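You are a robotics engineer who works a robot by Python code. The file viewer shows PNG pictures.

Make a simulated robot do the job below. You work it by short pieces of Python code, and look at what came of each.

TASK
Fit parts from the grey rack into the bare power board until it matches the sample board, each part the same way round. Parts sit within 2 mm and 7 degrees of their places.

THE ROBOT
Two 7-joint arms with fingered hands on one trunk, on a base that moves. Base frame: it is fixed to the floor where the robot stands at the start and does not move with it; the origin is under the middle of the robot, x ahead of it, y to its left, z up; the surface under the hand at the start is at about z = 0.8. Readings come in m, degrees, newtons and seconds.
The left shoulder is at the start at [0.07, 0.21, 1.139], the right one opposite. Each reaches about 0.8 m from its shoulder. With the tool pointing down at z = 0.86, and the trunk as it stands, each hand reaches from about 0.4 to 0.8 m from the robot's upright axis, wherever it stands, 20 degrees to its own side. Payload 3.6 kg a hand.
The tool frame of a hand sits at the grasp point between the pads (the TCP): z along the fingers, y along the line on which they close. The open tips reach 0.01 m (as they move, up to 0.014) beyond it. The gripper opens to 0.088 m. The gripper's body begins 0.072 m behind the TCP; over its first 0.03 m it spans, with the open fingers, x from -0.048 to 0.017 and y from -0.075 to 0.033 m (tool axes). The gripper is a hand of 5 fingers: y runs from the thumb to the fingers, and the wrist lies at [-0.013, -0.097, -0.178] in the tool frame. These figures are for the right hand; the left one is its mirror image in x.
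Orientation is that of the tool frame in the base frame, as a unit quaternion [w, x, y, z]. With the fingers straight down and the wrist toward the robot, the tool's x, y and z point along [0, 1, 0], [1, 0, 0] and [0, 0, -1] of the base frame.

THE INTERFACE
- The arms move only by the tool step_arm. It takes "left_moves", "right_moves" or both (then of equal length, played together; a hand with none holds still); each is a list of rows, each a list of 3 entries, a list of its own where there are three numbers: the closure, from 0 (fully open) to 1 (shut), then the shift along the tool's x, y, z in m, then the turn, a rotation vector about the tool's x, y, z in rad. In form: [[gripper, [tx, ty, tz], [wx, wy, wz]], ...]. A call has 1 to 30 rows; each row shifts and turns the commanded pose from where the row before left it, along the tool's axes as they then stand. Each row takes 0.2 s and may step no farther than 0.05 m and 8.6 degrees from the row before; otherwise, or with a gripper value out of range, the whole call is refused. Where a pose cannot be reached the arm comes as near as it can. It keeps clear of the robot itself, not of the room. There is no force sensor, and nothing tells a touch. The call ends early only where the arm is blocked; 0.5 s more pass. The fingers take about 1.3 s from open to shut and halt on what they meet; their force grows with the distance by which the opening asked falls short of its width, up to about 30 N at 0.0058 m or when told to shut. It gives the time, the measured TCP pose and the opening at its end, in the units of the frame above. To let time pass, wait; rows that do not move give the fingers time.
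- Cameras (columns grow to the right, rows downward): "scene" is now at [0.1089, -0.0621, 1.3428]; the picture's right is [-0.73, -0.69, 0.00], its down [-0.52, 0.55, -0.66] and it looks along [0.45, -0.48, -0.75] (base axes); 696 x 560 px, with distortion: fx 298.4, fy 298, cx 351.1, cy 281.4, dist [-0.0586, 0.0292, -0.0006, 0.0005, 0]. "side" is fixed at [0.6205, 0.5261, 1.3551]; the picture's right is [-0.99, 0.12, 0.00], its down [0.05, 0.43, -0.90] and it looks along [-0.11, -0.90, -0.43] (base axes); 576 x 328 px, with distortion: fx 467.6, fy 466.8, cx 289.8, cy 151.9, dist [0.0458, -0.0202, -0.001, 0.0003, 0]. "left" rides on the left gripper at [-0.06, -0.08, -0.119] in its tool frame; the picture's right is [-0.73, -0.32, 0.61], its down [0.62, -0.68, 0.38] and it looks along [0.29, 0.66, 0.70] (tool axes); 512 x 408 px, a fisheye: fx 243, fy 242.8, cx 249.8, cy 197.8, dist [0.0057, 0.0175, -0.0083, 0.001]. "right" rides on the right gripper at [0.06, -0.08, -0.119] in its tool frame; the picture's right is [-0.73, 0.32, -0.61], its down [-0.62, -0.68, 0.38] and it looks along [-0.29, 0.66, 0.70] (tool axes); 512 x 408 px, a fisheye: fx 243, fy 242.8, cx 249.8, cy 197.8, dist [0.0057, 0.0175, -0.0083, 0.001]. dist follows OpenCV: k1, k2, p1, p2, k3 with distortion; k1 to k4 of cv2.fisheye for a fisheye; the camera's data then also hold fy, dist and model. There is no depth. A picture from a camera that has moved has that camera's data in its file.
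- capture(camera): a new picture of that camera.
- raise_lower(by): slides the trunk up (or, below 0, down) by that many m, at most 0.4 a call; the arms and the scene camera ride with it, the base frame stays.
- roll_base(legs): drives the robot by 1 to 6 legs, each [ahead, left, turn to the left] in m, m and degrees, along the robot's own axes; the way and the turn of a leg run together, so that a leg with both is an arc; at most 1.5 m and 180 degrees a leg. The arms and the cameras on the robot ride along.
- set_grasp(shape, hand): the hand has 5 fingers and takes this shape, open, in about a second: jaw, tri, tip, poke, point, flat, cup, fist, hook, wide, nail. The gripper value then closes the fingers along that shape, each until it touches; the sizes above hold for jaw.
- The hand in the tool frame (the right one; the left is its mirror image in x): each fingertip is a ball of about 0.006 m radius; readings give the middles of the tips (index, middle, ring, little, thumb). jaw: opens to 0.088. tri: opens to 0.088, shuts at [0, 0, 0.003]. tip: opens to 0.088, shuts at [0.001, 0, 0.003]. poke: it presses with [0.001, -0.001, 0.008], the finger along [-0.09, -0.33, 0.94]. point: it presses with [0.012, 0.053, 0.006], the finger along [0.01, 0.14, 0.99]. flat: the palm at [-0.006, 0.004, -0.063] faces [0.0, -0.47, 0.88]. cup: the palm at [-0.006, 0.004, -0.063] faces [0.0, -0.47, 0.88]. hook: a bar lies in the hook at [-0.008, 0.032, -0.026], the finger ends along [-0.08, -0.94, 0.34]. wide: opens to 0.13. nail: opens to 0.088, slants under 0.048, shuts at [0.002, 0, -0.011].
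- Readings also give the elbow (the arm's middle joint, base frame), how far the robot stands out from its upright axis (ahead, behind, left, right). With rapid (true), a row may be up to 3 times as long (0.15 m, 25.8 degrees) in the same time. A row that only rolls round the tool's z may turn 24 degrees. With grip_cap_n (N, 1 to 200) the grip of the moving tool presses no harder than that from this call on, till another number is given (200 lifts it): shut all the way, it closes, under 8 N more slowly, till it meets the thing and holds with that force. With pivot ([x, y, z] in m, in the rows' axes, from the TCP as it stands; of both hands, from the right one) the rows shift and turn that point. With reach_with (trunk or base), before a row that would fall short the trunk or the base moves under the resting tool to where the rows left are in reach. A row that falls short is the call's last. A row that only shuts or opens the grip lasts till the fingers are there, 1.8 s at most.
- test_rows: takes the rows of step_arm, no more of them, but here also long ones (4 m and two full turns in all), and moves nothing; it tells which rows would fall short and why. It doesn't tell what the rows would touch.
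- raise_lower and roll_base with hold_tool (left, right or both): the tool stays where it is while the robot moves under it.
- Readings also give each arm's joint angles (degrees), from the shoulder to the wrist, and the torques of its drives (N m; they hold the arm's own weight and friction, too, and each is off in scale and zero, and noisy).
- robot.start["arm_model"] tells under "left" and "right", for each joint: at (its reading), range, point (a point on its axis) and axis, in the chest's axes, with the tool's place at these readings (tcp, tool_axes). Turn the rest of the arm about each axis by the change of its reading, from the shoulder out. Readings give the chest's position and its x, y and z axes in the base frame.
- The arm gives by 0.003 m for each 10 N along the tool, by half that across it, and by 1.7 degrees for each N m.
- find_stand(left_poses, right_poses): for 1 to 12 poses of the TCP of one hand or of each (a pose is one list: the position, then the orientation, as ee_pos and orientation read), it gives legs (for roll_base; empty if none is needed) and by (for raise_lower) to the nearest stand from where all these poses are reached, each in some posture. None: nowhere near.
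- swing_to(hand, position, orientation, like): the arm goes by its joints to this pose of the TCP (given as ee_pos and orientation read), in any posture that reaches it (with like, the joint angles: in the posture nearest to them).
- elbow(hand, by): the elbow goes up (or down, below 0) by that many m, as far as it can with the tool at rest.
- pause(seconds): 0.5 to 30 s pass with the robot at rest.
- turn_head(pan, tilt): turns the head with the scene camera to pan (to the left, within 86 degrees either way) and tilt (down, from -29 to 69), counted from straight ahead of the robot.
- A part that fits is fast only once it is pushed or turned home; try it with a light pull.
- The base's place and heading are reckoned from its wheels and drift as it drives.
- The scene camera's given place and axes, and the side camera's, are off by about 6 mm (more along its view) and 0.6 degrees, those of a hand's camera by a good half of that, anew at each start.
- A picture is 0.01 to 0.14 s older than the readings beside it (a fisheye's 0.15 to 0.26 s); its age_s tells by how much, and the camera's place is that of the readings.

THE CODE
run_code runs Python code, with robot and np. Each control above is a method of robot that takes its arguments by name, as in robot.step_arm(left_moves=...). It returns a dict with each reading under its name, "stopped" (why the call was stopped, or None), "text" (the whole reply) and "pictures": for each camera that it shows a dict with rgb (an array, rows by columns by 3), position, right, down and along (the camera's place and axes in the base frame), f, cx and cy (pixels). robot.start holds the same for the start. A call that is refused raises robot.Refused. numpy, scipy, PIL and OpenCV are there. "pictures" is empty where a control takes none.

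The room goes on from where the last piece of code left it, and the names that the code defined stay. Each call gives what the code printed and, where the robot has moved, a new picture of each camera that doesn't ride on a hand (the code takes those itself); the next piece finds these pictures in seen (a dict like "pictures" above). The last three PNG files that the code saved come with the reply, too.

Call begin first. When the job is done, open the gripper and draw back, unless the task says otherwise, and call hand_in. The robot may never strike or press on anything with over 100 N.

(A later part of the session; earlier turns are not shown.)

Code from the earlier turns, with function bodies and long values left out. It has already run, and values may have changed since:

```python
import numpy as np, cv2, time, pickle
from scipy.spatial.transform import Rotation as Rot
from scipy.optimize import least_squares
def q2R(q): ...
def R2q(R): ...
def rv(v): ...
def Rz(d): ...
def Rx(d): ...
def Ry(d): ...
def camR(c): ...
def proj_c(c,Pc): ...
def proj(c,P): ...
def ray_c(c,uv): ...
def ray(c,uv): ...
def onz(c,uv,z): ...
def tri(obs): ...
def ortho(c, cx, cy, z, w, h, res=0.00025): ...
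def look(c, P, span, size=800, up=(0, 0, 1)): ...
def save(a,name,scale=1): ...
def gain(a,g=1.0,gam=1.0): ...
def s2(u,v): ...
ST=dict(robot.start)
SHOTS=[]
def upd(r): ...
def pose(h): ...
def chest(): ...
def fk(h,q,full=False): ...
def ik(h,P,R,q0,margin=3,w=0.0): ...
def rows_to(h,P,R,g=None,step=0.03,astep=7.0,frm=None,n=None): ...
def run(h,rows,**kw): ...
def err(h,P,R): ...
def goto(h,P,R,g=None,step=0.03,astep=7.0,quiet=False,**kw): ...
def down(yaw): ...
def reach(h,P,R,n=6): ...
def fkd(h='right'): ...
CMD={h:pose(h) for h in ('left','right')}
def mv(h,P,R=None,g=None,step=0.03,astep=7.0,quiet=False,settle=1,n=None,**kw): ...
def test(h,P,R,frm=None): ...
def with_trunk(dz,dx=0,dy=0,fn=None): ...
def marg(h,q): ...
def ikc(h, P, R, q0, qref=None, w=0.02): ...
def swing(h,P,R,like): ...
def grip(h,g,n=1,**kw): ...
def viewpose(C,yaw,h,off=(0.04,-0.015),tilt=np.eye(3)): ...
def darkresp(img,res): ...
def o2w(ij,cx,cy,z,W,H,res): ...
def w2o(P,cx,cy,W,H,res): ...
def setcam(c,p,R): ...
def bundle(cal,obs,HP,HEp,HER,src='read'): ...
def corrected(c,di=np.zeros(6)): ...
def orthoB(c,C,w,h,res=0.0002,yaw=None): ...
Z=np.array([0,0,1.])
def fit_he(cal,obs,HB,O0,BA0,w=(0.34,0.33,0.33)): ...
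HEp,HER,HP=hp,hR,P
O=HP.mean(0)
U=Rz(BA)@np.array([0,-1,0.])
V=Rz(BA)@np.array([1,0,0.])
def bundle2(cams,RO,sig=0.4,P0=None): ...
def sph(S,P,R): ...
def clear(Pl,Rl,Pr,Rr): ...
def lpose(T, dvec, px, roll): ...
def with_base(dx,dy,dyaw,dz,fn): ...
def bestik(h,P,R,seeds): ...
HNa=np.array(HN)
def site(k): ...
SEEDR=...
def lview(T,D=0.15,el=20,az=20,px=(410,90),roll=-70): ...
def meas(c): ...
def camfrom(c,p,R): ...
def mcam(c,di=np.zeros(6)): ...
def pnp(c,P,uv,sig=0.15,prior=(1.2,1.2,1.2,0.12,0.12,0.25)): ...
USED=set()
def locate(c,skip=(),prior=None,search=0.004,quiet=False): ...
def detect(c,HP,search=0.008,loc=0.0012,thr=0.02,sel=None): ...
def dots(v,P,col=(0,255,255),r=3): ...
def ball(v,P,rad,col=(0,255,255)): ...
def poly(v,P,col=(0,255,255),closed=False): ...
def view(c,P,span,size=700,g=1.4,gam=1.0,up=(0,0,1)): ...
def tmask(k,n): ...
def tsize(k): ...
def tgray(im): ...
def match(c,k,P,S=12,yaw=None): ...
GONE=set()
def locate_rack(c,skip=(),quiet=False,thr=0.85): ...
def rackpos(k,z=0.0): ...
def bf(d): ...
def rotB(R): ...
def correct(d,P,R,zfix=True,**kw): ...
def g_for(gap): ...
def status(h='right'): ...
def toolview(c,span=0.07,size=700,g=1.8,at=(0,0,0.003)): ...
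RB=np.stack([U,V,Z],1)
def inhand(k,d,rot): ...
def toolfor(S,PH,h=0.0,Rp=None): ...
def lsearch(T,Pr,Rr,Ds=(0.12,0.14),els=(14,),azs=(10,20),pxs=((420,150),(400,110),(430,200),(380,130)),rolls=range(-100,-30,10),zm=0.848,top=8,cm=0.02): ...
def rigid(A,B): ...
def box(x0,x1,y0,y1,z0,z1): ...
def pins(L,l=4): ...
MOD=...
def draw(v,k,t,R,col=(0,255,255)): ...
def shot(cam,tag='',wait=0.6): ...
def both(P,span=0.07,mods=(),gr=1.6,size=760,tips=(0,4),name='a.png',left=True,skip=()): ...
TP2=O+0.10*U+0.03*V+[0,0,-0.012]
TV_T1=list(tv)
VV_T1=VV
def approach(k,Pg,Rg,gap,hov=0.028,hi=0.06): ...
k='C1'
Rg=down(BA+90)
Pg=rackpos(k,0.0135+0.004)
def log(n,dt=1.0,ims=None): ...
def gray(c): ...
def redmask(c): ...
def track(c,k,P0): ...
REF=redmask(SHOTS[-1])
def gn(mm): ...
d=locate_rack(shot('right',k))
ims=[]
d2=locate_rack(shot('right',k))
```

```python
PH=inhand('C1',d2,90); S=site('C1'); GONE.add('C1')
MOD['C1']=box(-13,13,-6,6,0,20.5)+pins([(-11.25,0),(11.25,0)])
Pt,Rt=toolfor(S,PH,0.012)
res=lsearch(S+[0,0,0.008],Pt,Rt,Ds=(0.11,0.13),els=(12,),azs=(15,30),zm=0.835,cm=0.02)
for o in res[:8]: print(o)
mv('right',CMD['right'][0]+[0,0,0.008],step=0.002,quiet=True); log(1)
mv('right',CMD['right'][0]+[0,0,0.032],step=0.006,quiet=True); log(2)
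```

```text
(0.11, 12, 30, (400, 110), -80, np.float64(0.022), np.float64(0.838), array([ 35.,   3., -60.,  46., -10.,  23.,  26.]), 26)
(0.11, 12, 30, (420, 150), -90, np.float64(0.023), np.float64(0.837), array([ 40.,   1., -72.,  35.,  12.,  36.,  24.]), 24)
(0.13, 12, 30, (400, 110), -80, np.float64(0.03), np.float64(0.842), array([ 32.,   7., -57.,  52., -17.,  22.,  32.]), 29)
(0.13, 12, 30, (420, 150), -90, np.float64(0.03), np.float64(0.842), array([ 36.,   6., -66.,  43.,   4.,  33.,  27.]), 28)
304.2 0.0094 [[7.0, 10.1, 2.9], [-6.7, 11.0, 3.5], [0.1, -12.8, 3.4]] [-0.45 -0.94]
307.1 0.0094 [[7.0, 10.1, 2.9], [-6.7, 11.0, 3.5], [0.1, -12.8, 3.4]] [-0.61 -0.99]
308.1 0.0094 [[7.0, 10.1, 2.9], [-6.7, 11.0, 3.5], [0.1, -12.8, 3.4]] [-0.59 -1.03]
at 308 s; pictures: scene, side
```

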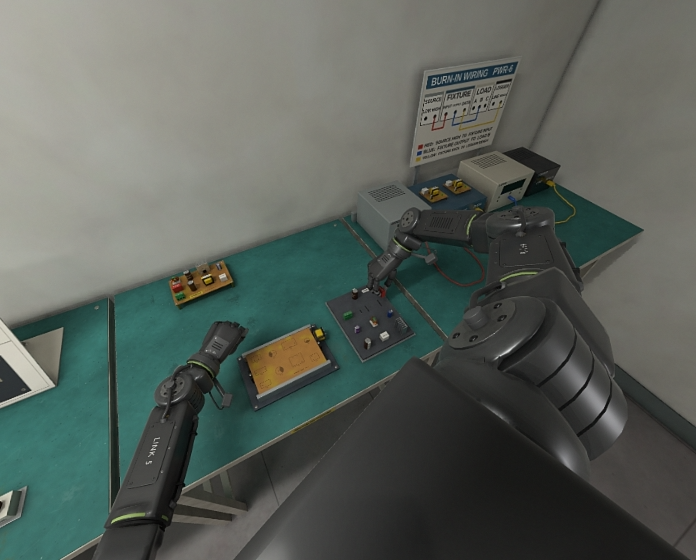

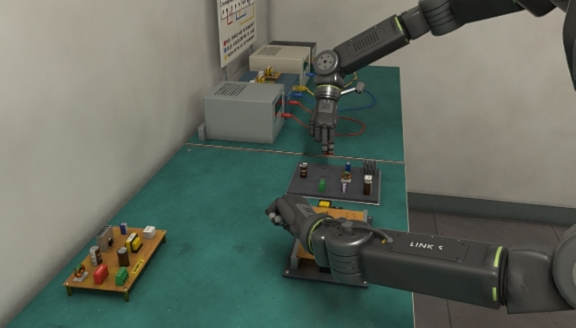

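```python
Pl,Rl_=lview(S+[0,0,0.008],0.13,12,30,(400,110),-80)
print(test('left',Pl,Rl_)[:60]); mv('left',Pl,Rl_,step=0.015)
Pt,Rt=toolfor(S,PH,0.025)
p0,r0=CMD['right']; dv=Rot.from_matrix(Rt@r0.T).as_rotvec()
for f in (0.33,0.66,1.0):
    P=p0+(Pt-p0)*f; P[2]=max(Pt[2],p0[2]); mv('right',P,rv(dv*f)@r0,step=0.012,astep=4); log(1,0.6)
    if ST['right_finger_gap']<0.004: break
else:
    mv('right',*toolfor(S,PH,0.010),step=0.005)
    def parts(d,PH): return d['P']+d['R']@PH[0], d['R']@PH[1]
    def look2(k,PH,span=0.05,size=760,h=0.008,name='a.png',gr=1.7,gl=1.15,model=True):
        d=locate(shot('right',k),skip=(k,)); dl=locate(shot('left',k,wait=0),skip=(k,))
        t,R=parts(d,PH); print('part at',bf(t-site(k)),'rot',rotB(R@RB.T),'gap',ST['right_finger_gap'])
        vs=[view(d,site(k)+[0,0,h],span,size,gr),view(dl,site(k)+[0,0,h],span,size,gl)]; raw=[v['rgb'].copy() for v in vs]
        for v in vs: draw(v,k,t,R,(0,255,255)); dots(v,HP[HNa==k],(0,0,255),4)
        save(np.vstack([np.hstack(raw),np.hstack([v['rgb'] for v in vs])]) if model else np.hstack(raw),name); return d,dl,vs
    d,dl,vs=look2('C1',PH,h=0.014)
```

```text
every row is in reach
left fingertips at the last pose, as n
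left cmd [ 0.5722 -0.0939  0.8574] read-cmd mm [ 0.3  2.  -0.8] deg [0.12 0.11 0.08] gap 0.0805 q [ 25   0 -36  52 -56  28  52]
right cmd [ 0.4207 -0.3807  0.8739] read-cmd mm [-0.4 -1.7 -0.5] deg [ 0.27  0.26 -0.18] gap 0.0094 q [ 35  79 -73  96 111 -24 -52]
312.9 0.0094 [[7.0, 10.1, 2.9], [-6.7, 11.0, 3.5], [0.1, -12.8, 3.4]] [-0.27 -1.19]
right cmd [ 0.4434 -0.2619  0.8739] read-cmd mm [0.  0.4 1.6] deg [0.47 0.15 0.02] gap 0.0094 q [ 29  66 -66 114  24 -43  54]
316.3 0.0094 [[7.0, 10.1, 2.9], [-6.7, 11.0, 3.5], [0.1, -12.8, 3.4]] [-0.85 -0.48]
right cmd [ 0.4667 -0.1394  0.8739] read-cmd mm [ 0.3 -1.1  1. ] deg [ 0.08  0.11 -0.15] gap 0.0094 q [ 56  40 -96 110  18 -80 102]
320.0 0.0094 [[7.0, 10.1, 2.9], [-6.7, 11.0, 3.5], [0.1, -12.8, 3.4]] [-0.88 -0.3 ]
right cmd [ 0.4667 -0.1394  0.8589] read-cmd mm [-0.1 -0.4  0.8] deg [0.08 0.11 0.01] gap 0.0094 q [ 55  39 -96 108  16 -79 103]
right n 22 med res 0.17 di [ 0.57 -2.   -1.24  0.01 -0.12  0.06]
left n 10 med res 0.16 di [ 0.52 -0.52  0.3   0.14  0.1   0.07]
part at [ 2.37  1.63 10.67] rot [0.02 0.07 0.05] gap 0.0094
at 322 s; pictures: scene, side, a.png
```

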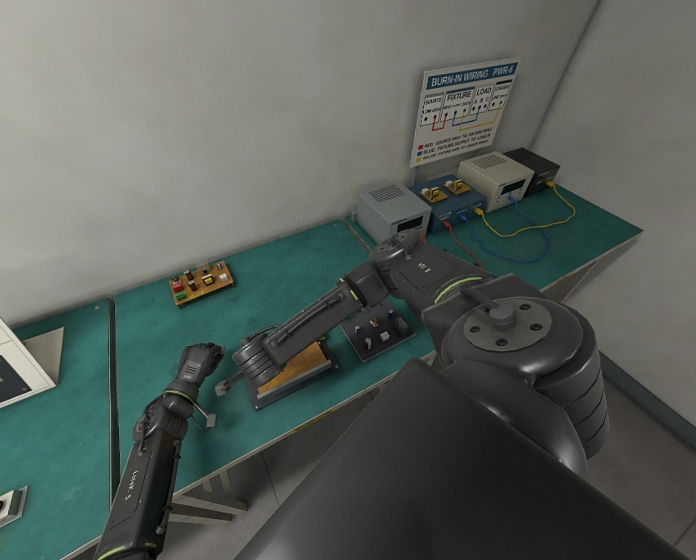

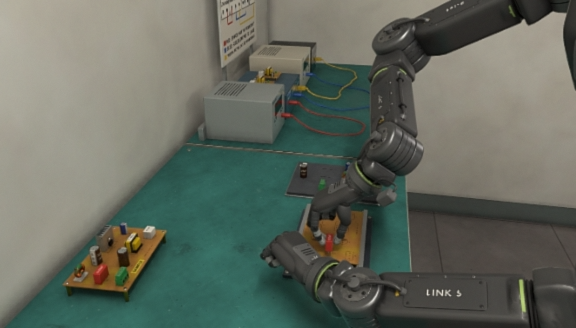

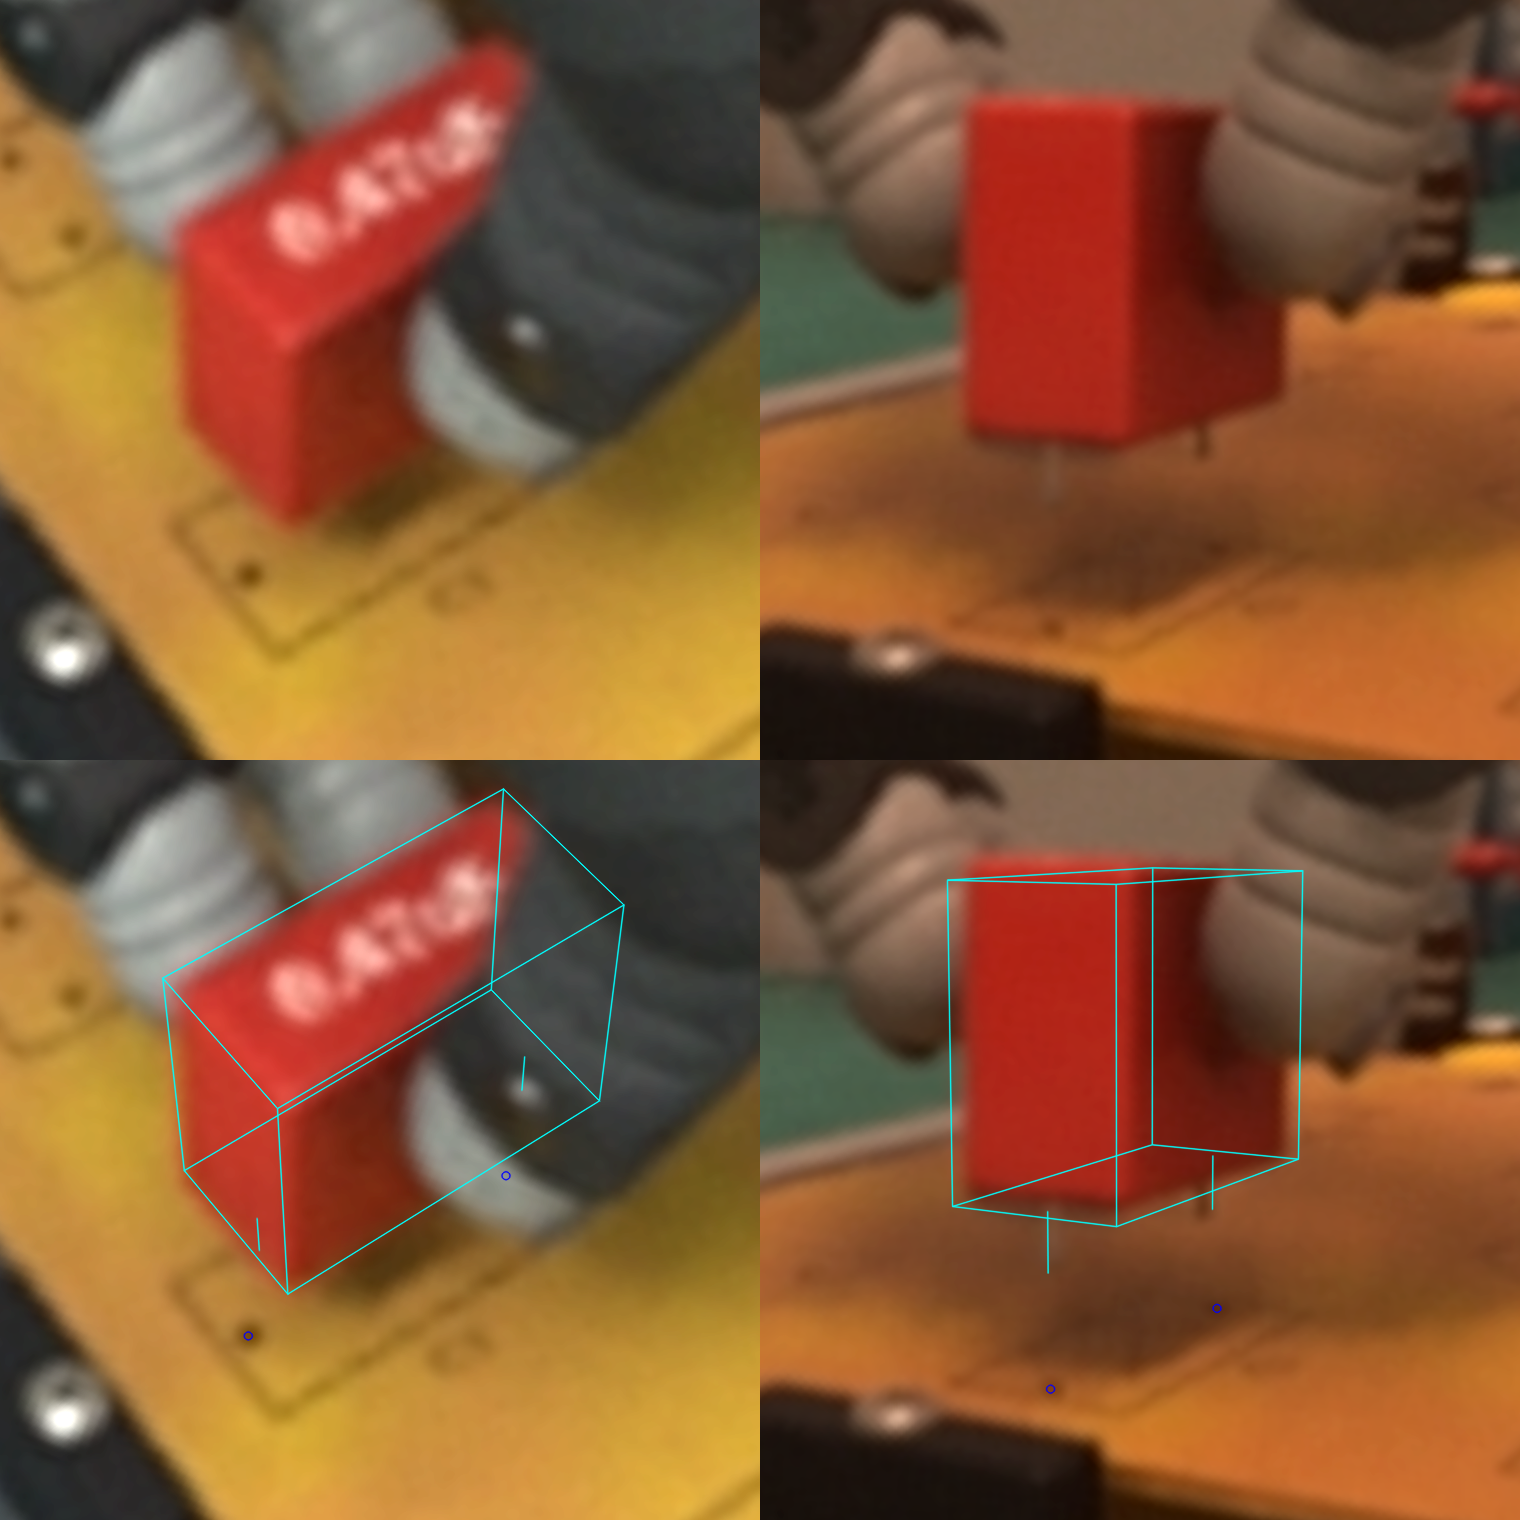

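```python
def fitpart(d,vs,PH,pk,free=None,pr=(2,2,2,4,4,5)):
    # pk: list of (view index, model point mm, pixel[, sigma px]); returns the new in-hand pose
    t0,R0_=parts(d,PH)
    def un(x): return t0+RB@x[:3]*1e-3, rv(RB@np.radians(x[3:6]))@R0_
    def f(x):
        t,R=un(x); r=[]
        for p in pk:
            sg=p[3] if len(p)>3 else 4.0
            if np.ndim(p[1])==2:   # pixel lies on this edge
                a,b=proj(vs[p[0]],np.array(p[1])*1e-3@R.T+t); n=np.array([b[1]-a[1],a[0]-b[0]]); n/=np.linalg.norm(n)
                r.append([n@(np.array(p[2])-a)/sg])
            else: r.append((proj(vs[p[0]],t+R@np.array(p[1])*1e-3)-p[2])/np.array(sg))
        return np.r_[np.concatenate(r),x/np.array(pr)]
    s=least_squares(f,np.zeros(6)); t,R=un(s.x)
    print('change',s.x.round(2),'sd',np.sqrt(np.diag(np.linalg.inv(s.jac.T@s.jac))).round(2),'res',s.fun[:-6].round(1))
    return d['R'].T@(t-d['P']),d['R'].T@R
MOD['C1']=box(-13,13,-6,6,0,21)+pins([(-11.25,0),(11.25,0)])
pk=[(0,(-13,6,21),(172,236)),(0,(-13,-6,21),(288,344)),(0,(13,6,21),(497,30)),(0,(-13,-6,0),(292,534)),(0,(-13,6,0),(183,426)),
(1,(-13,6,21),(207,96)),(1,(-13,-6,21),(372,100)),(1,(-13,6,0),(204,438)),(1,(-13,-6,0),(366,453)),(1,(13,-6,0),(526,398)),(1,(-11.25,0,-4),(293,503),(2,5)),(1,(11.25,0,-4),(442,458),(2,5))]
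PH=fitpart(d,vs,PH,pk)
def servo(k,PH,h,n=4,tol=0.00025,ztol=0.0006,off=np.zeros(3),d=None,gain_=1.0,Rp=None):
    P,R=toolfor(site(k)+off,PH,h,Rp)
    for i in range(n+1):
        if d is None: d=locate(shot('right',k),skip=(k,),quiet=True)
        t,Rq=parts(d,PH); e=t-(site(k)+off+[0,0,h]); er=rotB(d['R']@R.T)
        print(' off',bf(e),er,'n',len(d.get('res',[])),'gap',ST['right_finger_gap'])
        if i==n or (np.hypot(e[0],e[1])<tol and abs(e[2])<ztol and np.abs(er).max()<0.6): return d
        dR=R@d['R'].T if np.abs(er).max()>0.5 else np.eye(3)
        dp=-e*gain_-(dR@d['R']@PH[0]-d['R']@PH[0])
        mv('right',CMD['right'][0]+dp,dR@CMD['right'][1],quiet=True,step=0.003,astep=2); d=None
d=servo('C1',PH,0.0065,d=d)
d,dl,vs=look2('C1',PH,h=0.012)
```

```text
change [-0.85 -0.44  0.41  0.56  1.91  3.35] sd [0.16 0.12 0.12 0.4  0.41 0.34] res [-1.2 -3.7  1.4  1.2 -0.3 -1.2 -0.1  2.4 -1.1 -0.7 -1.5  0.3  1.5  0.6 -1.7 -0.2  0.8  1.   1.2  0.6  0.4  0.6  0.2 -1.5]
 off [1.52 1.18 4.58] [0.58 1.99 3.4 ] n 22 gap 0.0094
 off [-0.14  0.6  -0.23] [-0.04 -0.02  0.07] n 20 gap 0.0094
 off [ 0.04 -0.55 -0.03] [ 0.02 -0.05  0.06] n 20 gap 0.0094
 off [-0.13 -0.58  0.21] [ 0.01 -0.02  0.07] n 20 gap 0.0094
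 off [-0.11  0.47 -0.18] [-0.05 -0.02  0.09] n 20 gap 0.0094
right n 20 med res 0.09 di [ 0.52 -1.59 -0.95 -0.03 -0.04  0.12]
left n 11 med res 0.2 di [ 0.65 -0.38  0.39  0.08  0.1  -0.11]
part at [-0.12  0.46  6.3 ] rot [-0.04 -0.03  0.1 ] gap 0.0094
at 327 s; pictures: scene, side, a.png
```

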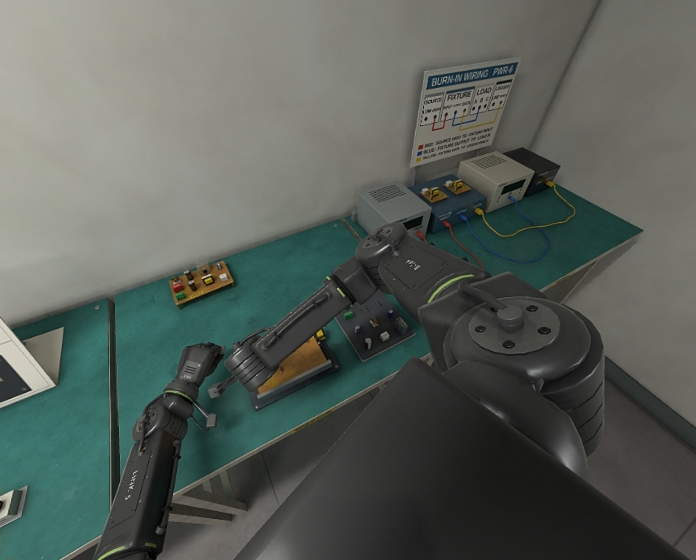

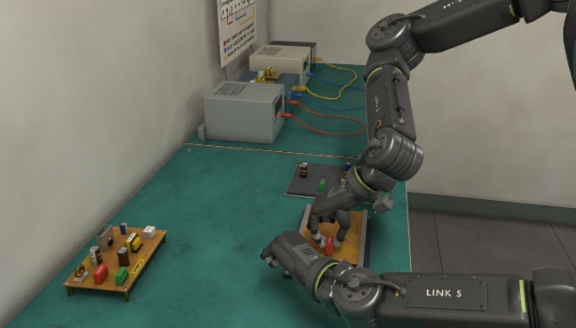

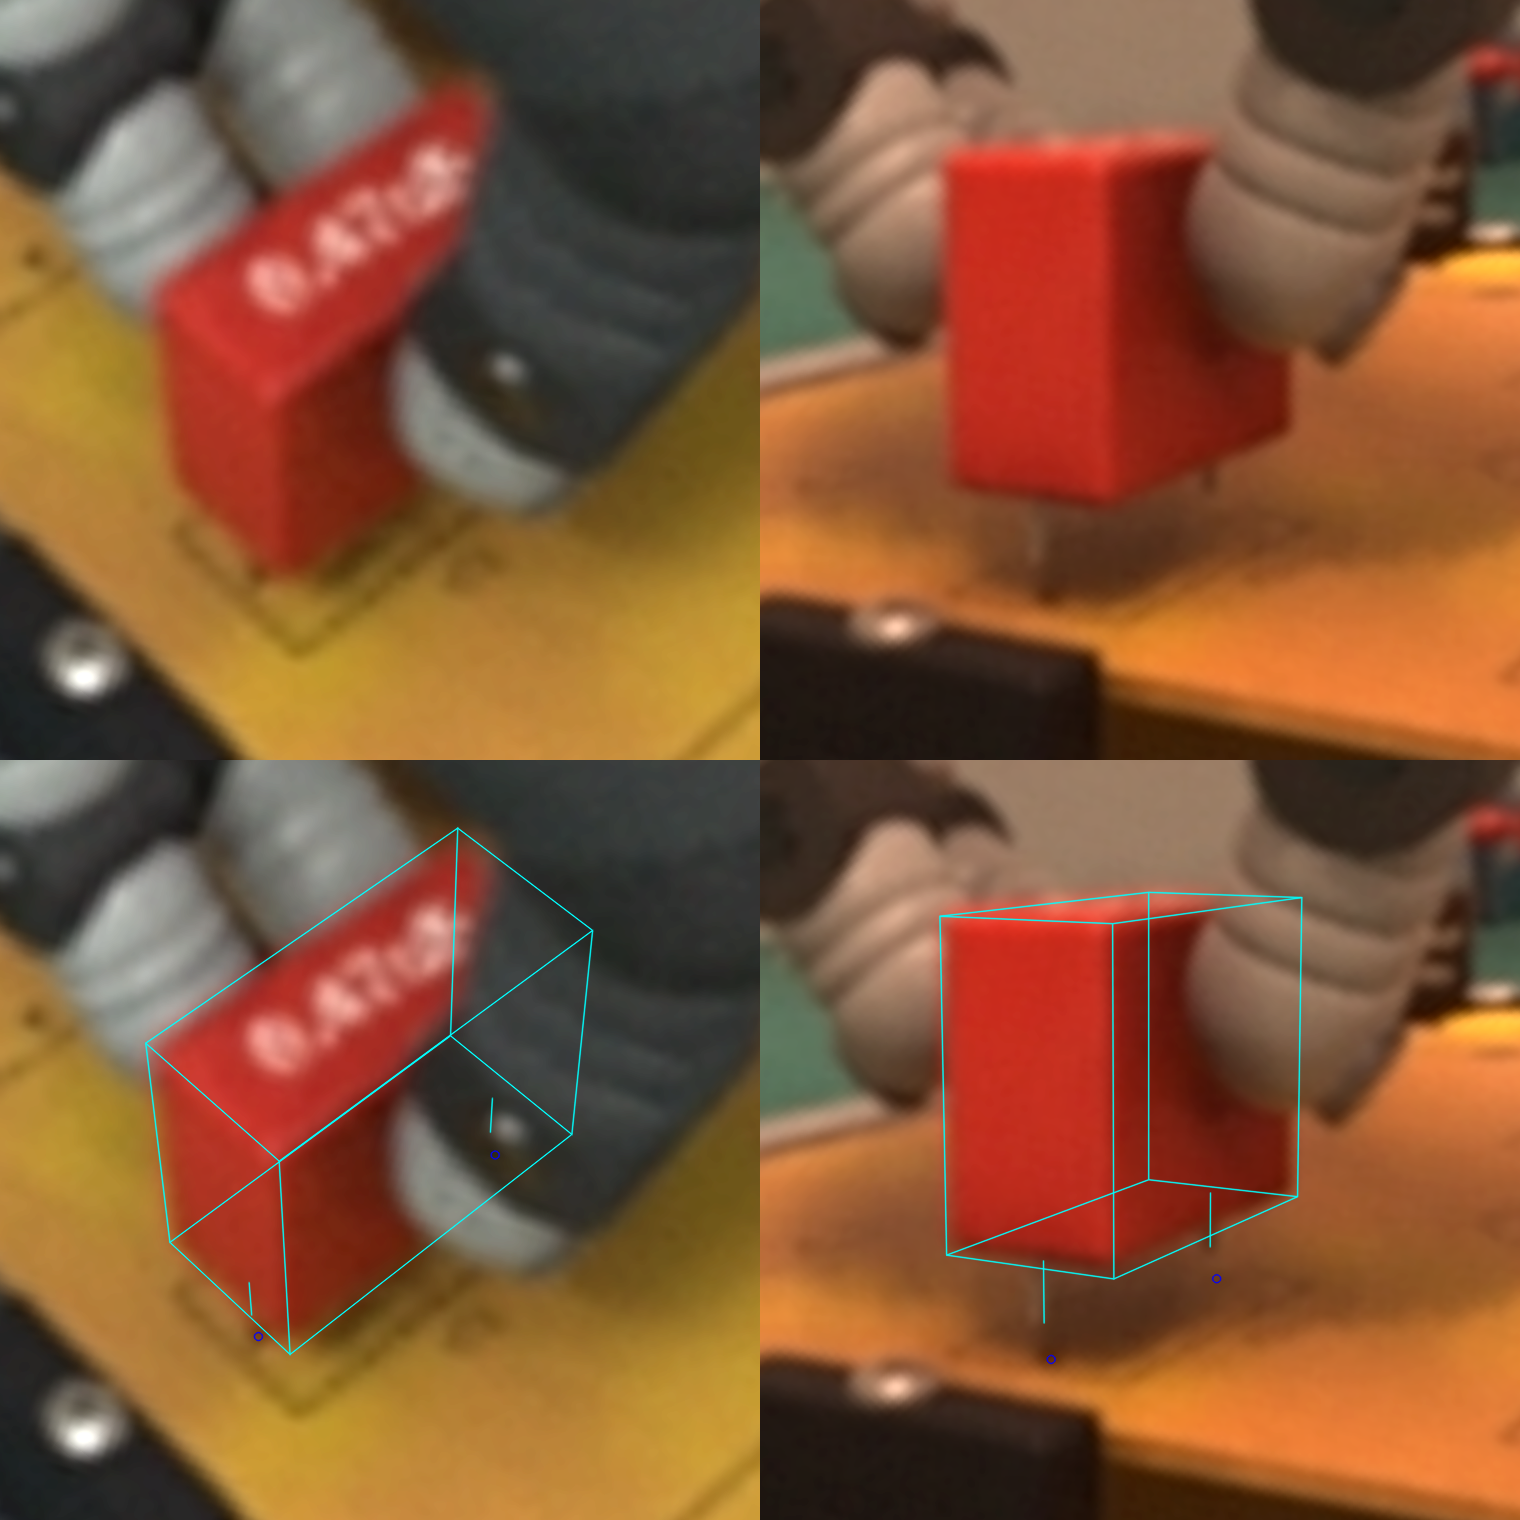

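```python
d=servo('C1',PH,0.0052,n=8,tol=0.00025,d=d,gain_=0.6,off=-0.0001*V)
d,dl,vs=look2('C1',PH,h=0.004,span=0.035,model=False,name='a.png')
mv('right',CMD['right'][0]+[0,0,-0.0028],step=0.001,quiet=True)
d,dl,vs=look2('C1',PH,h=0.008,span=0.045,name='b.png')
```

```text
off [-0.12  0.56  1.1 ] [-0.04 -0.03  0.1 ] n 20 gap 0.0094
 off [-0.39  0.68  0.35] [ 0.   -0.03  0.1 ] n 22 gap 0.0094
 off [-0.25 -0.51  0.74] [-0.01  0.07  0.13] n 20 gap 0.0094
 off [-0.53 -0.26  0.06] [-0.02  0.03  0.08] n 21 gap 0.0094
 off [0.08 0.44 0.34] [0.06 0.03 0.12] n 21 gap 0.0094
 off [ 0.13 -0.84  0.81] [-0.03  0.05  0.07] n 20 gap 0.0094
 off [ 0.46  0.76 -1.3 ] [ 0.06 -0.03  0.09] n 21 gap 0.0094
 off [0.18 0.99 0.16] [0.1  0.03 0.07] n 22 gap 0.0094
 off [ 0.28 -0.19 -0.55] [-0.03  0.07  0.09] n 21 gap 0.0094
right n 21 med res 0.11 di [ 0.51 -1.4  -0.83  0.02 -0.13  0.12]
left n 8 med res 0.09 di [ 0.53 -0.45  0.21  0.03  0.11  0.03]
part at [ 0.25 -0.25  4.71] rot [0.03 0.06 0.07] gap 0.0094
right n 21 med res 0.14 di [ 0.18 -1.79 -0.92  0.01 -0.16  0.09]
left n 9 med res 0.08 di [ 0.61 -0.55  0.22  0.09  0.13 -0.04]
part at [ 0.78 -0.28  1.91] rot [0.08 0.06 0.09] gap 0.0094
at 340 s; pictures: scene, side, a.png, b.png
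```

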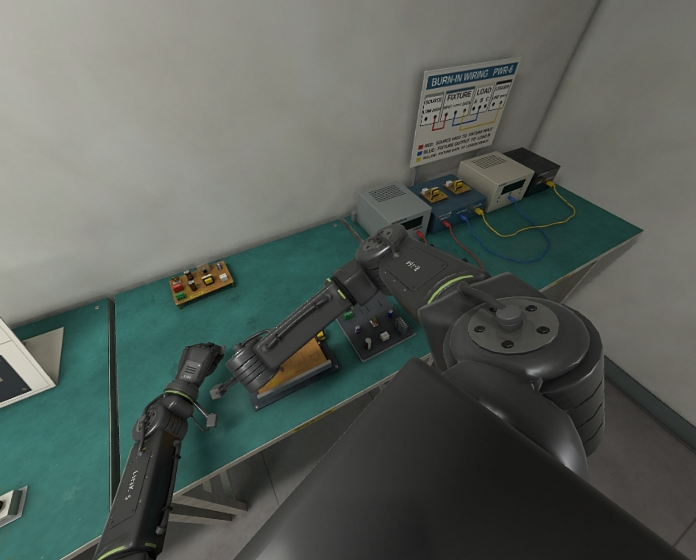

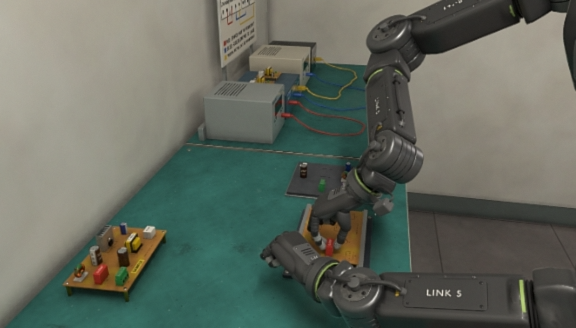

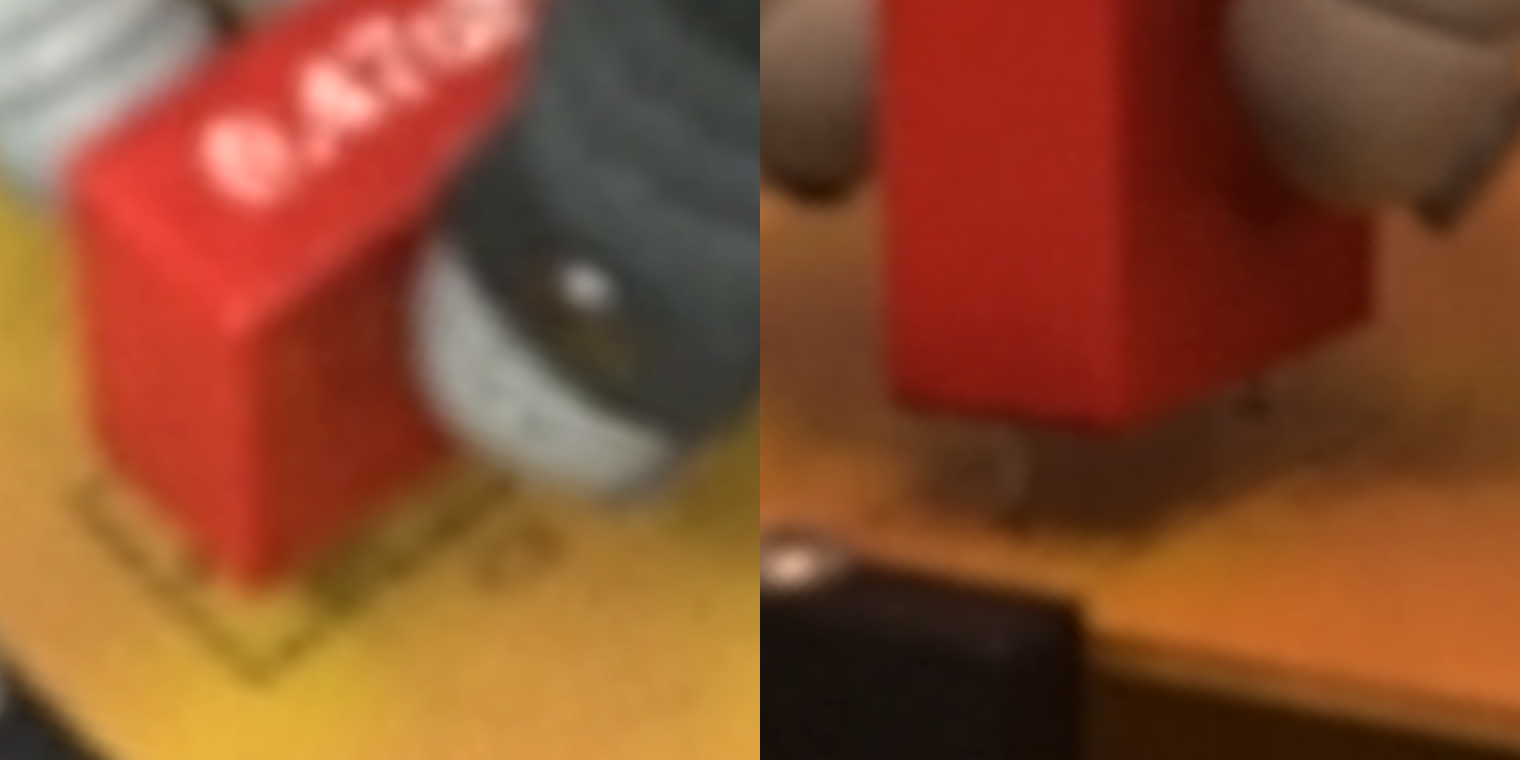

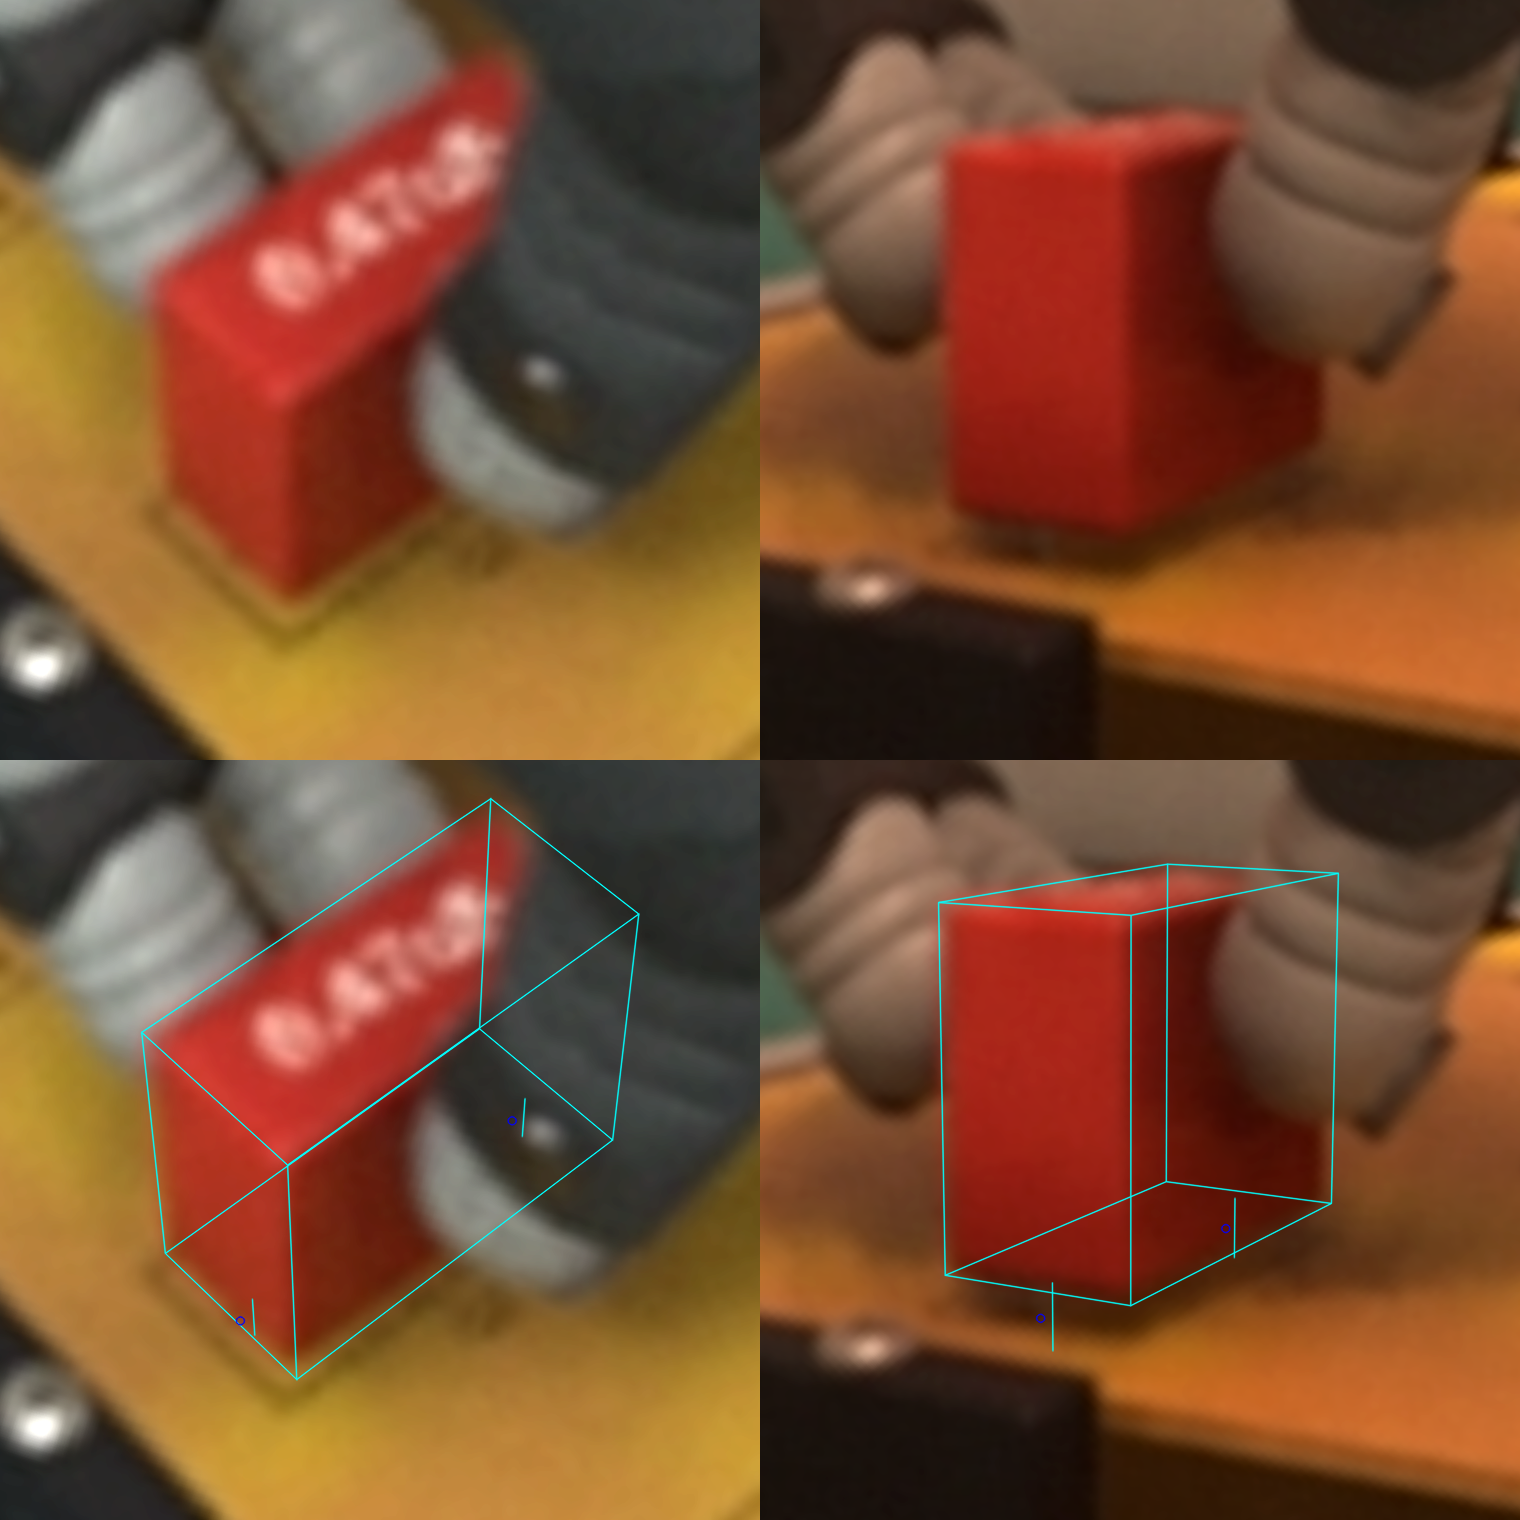

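```python
mv('right',CMD['right'][0]+[0,0,-0.0026]-0.0004*U+0.0002*V,step=0.001,quiet=True)
d,dl,vs=look2('C1',PH,h=0.008,span=0.045,name='a.png',model=False)
grip('right',gn(22),2)
def check(k,name='b.png',span=0.045,h=0.010,size=760,gr=1.7):
    d=locate(shot('right',k),skip=(k,)); dl=locate(shot('left',k,wait=0),skip=(k,))
    vs=[view(d,site(k)+[0,0,h],span,size,gr),view(dl,site(k)+[0,0,h],span,size,1.15)]
    for v in vs: draw(v,k,site(k),RB,(0,255,255))
    save(np.hstack([v['rgb'] for v in vs]),name); return d,dl,vs
MOD['C1']=box(-12.8,12.8,-5.8,5.8,0,20.6)+pins([(-11.25,0),(11.25,0)])
mv('right',CMD['right'][0]+[0,0,0.022],step=0.005,quiet=True)
_=check('C1')
```

```text
right n 18 med res 0.17 di [ 0.07 -1.3  -0.44  0.09  0.04  0.15]
left n 11 med res 0.13 di [ 0.27 -0.03  0.53  0.09  0.09 -0.02]
part at [-0.84  0.06 -0.32] rot [-0.15  0.06  0.14] gap 0.0094
right n 24 med res 0.21 di [ 0.22 -1.96 -1.35  0.   -0.09  0.18]
left n 10 med res 0.1 di [ 0.31 -0.33  0.45  0.1   0.07 -0.06]
at 345 s; pictures: scene, side, a.png, b.png
```

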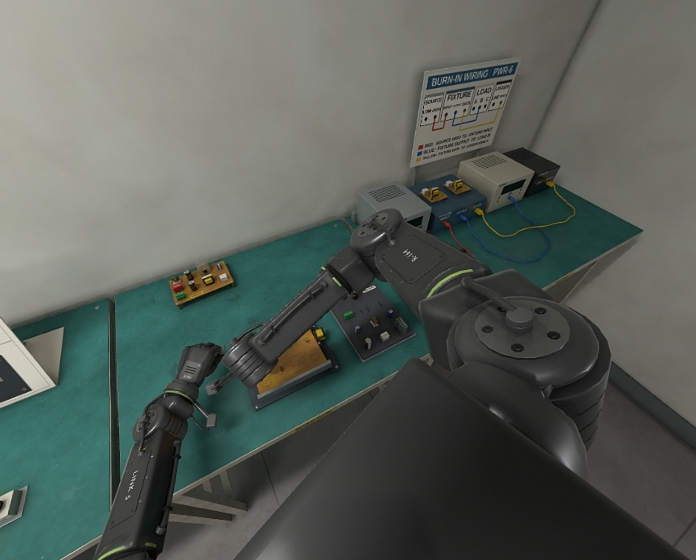

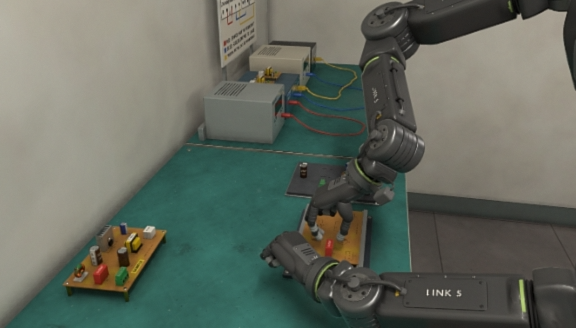

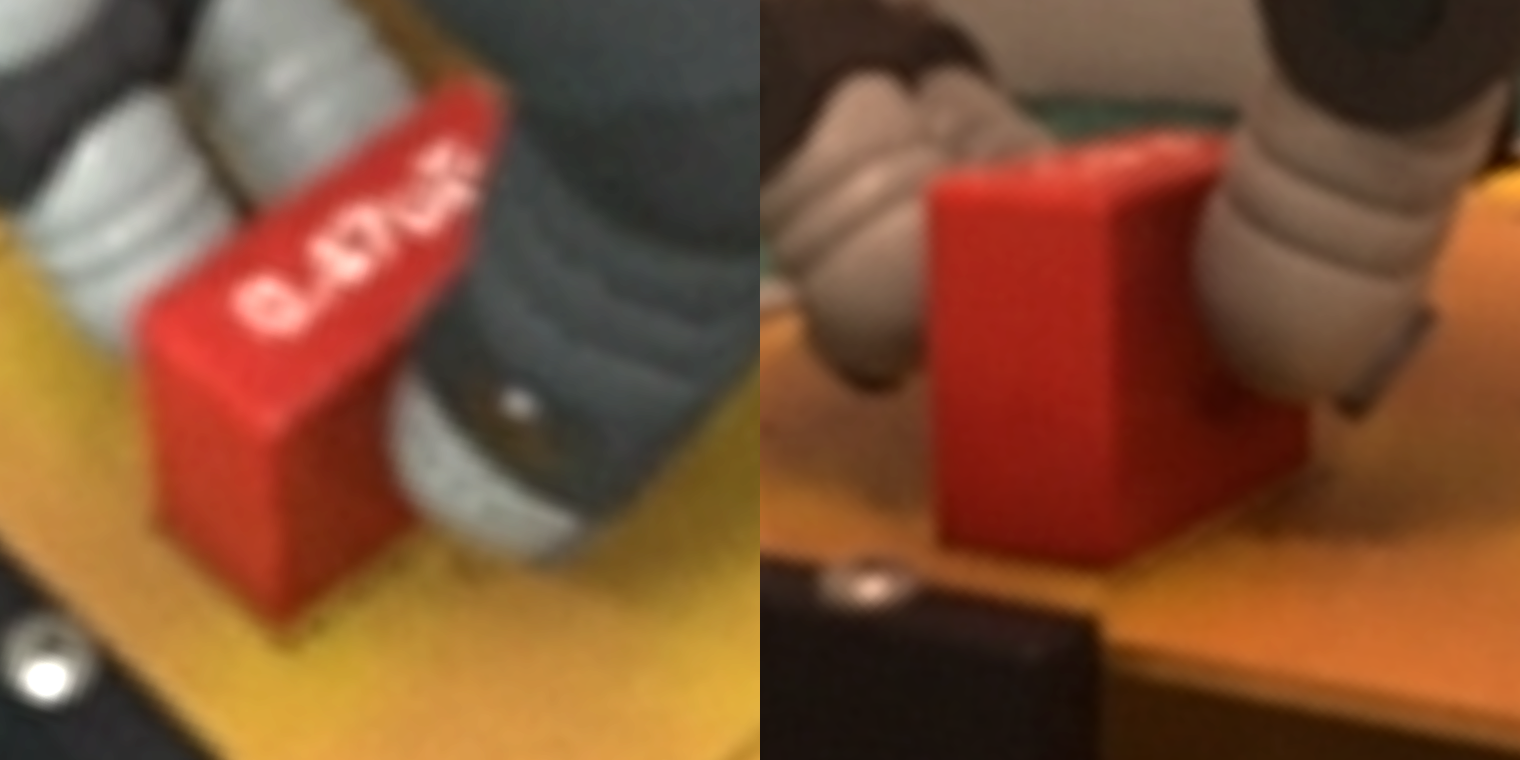

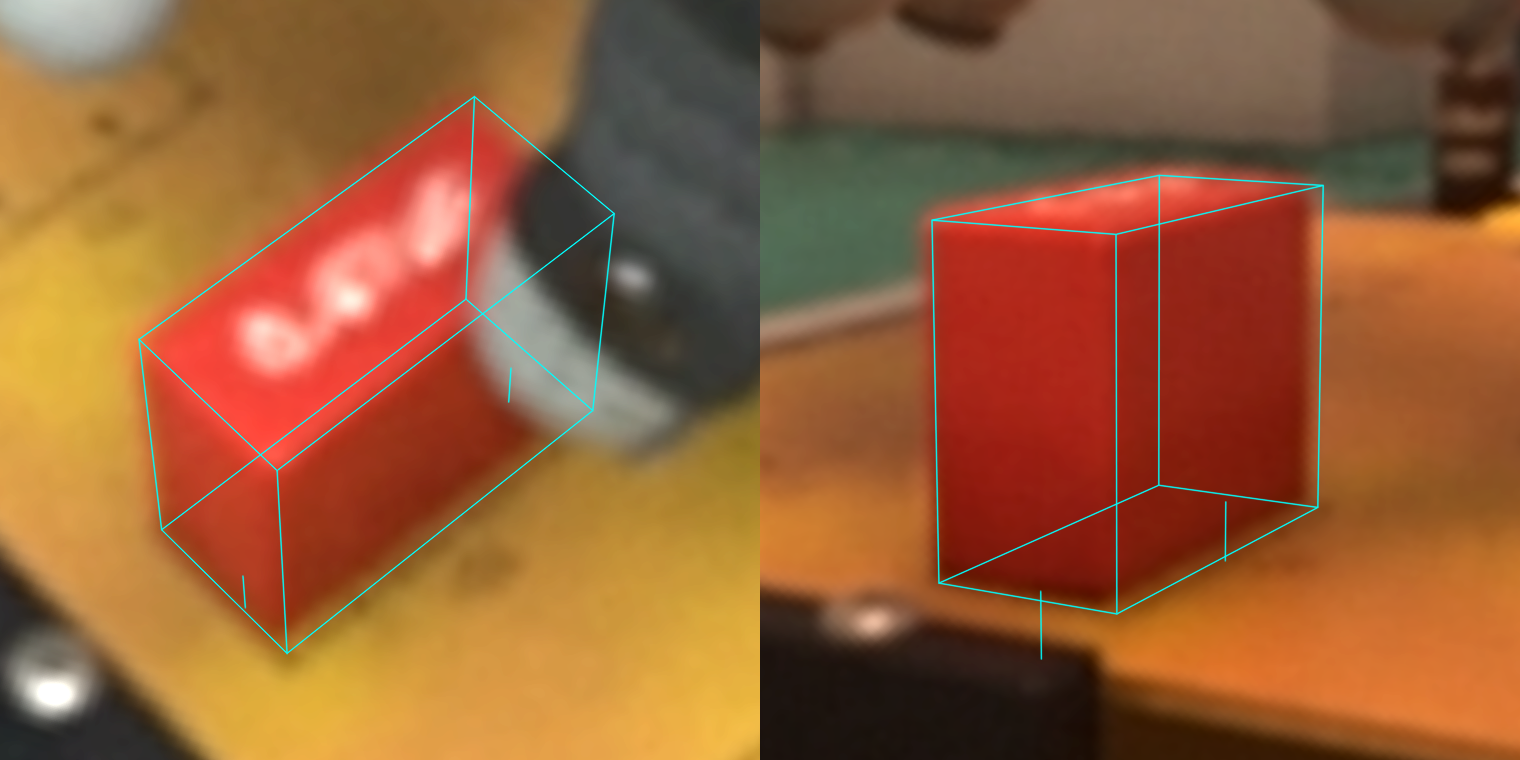

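```python
USED.add('C1')
def fitfree(vs,t0,R0_,pk,pr=(20,20,20,30,30,30)):
    d0={'P':np.zeros(3),'R':np.eye(3)}; return fitpart(d0,vs,(t0,R0_),pk,pr=pr)
pk=[(0,(-15,-4,25),(245,157)),(0,(15,-4,25),(562,298)),(1,(-15,-4,25),(156,243)),(1,(15,-4,25),(503,190)),(2,(-15,-4,25),(153,380)),(2,(15,-4,25),(365,138))]
for i,L in {0:[None,(201,472),(256,496),(314,523),(371,549)],1:[(288,541),(349,529),(413,518),(476,507),(540,496)],2:[(484,531),(525,478),(561,435),(596,388),(633,345)]}.items():
    pk+=[(i,(x,-10,-4),p) for x,p in zip((-10,-5,0,5,10),L) if p]
R_=np.stack([V,-Z,-U],1); print(np.linalg.det(R_))
T1t,T1R=fitfree(VV_T1,O+0.112*U+0.028*V+[0,0,-0.012],R_,pk); print(bf(T1t-O),RB.T@T1R)
MOD['T1']=box(-15,15,-4,4,3,25)+box(-11,11,-10,10,5,20)+box(-12.5,12.5,-12,12,0,3)+pins([(x,-10) for x in(-10,-5,0,5,10)]+[(x,10) for x in(-5,0,5)])
ims=[]
for d in TV_T1:
    v=view(d,TP2,0.055,520,1.9); draw(v,'T1',T1t,T1R,(255,0,255)); ims.append(v['rgb'])
save(np.hstack(ims),'a.png')
xa=T1R[:,0].copy(); xa[2]=0; xa/=np.linalg.norm(xa)
ty=-xa; tz=-Z; Rg=np.stack([np.cross(ty,tz),ty,tz],1); Rg=rv(V*np.radians(6))@Rg
pinch=T1t+T1R@np.array([0,0,0.0105])
Pg=pinch-Rg@np.array([0,-0.0006,0.0042])
print('tool z',RB.T@Rg[:,2],'index ball',bf(pinch+ty*0.0255-O),bf(pinch+ty*0.02-O),'thumb',bf(pinch-ty*0.0255-O))
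q=bestik('right',Pg,Rg,[[75,41,-118,62,125,-80,-145]]+SEEDR); print(q)
```

```text
0.9999999999999998
change [ 3.24  0.45  0.64 -3.53  4.86 -6.2 ] sd [0.15 0.15 0.29 0.84 0.59 0.27] res [-1.6  0.6  0.1 -0.6  0.2  0.4 -0.2  0.5 -0.6 -0.1  1.6 -1.  -1.6  1.7 -0.8  2.1 -0.7  1.8 -0.2  1.8 -0.3 -1.2  0.3 -1.   0.1 -1.  -0.1 -0.9 -0.6 -0.9  0.2
 -1.5 -0.8  0.  -0.8 -0.7 -0.7 -0.2 -1.3 -0.4]
[115.24  28.45 -11.36] [[ 0.1052 -0.0878 -0.9906]
 [ 0.9923 -0.0568  0.1104]
 [-0.066  -0.9945  0.0811]]
tool z [-0.1045  0.     -0.9945] index ball [102.15   4.25 -10.51] [102.73   9.72 -10.51] thumb [107.52  54.96 -10.51]
[  74.1283   36.6239 -127.9367   53.5661  -42.5551   75.4963   20.9356]
at 345 s; pictures: a.png
```

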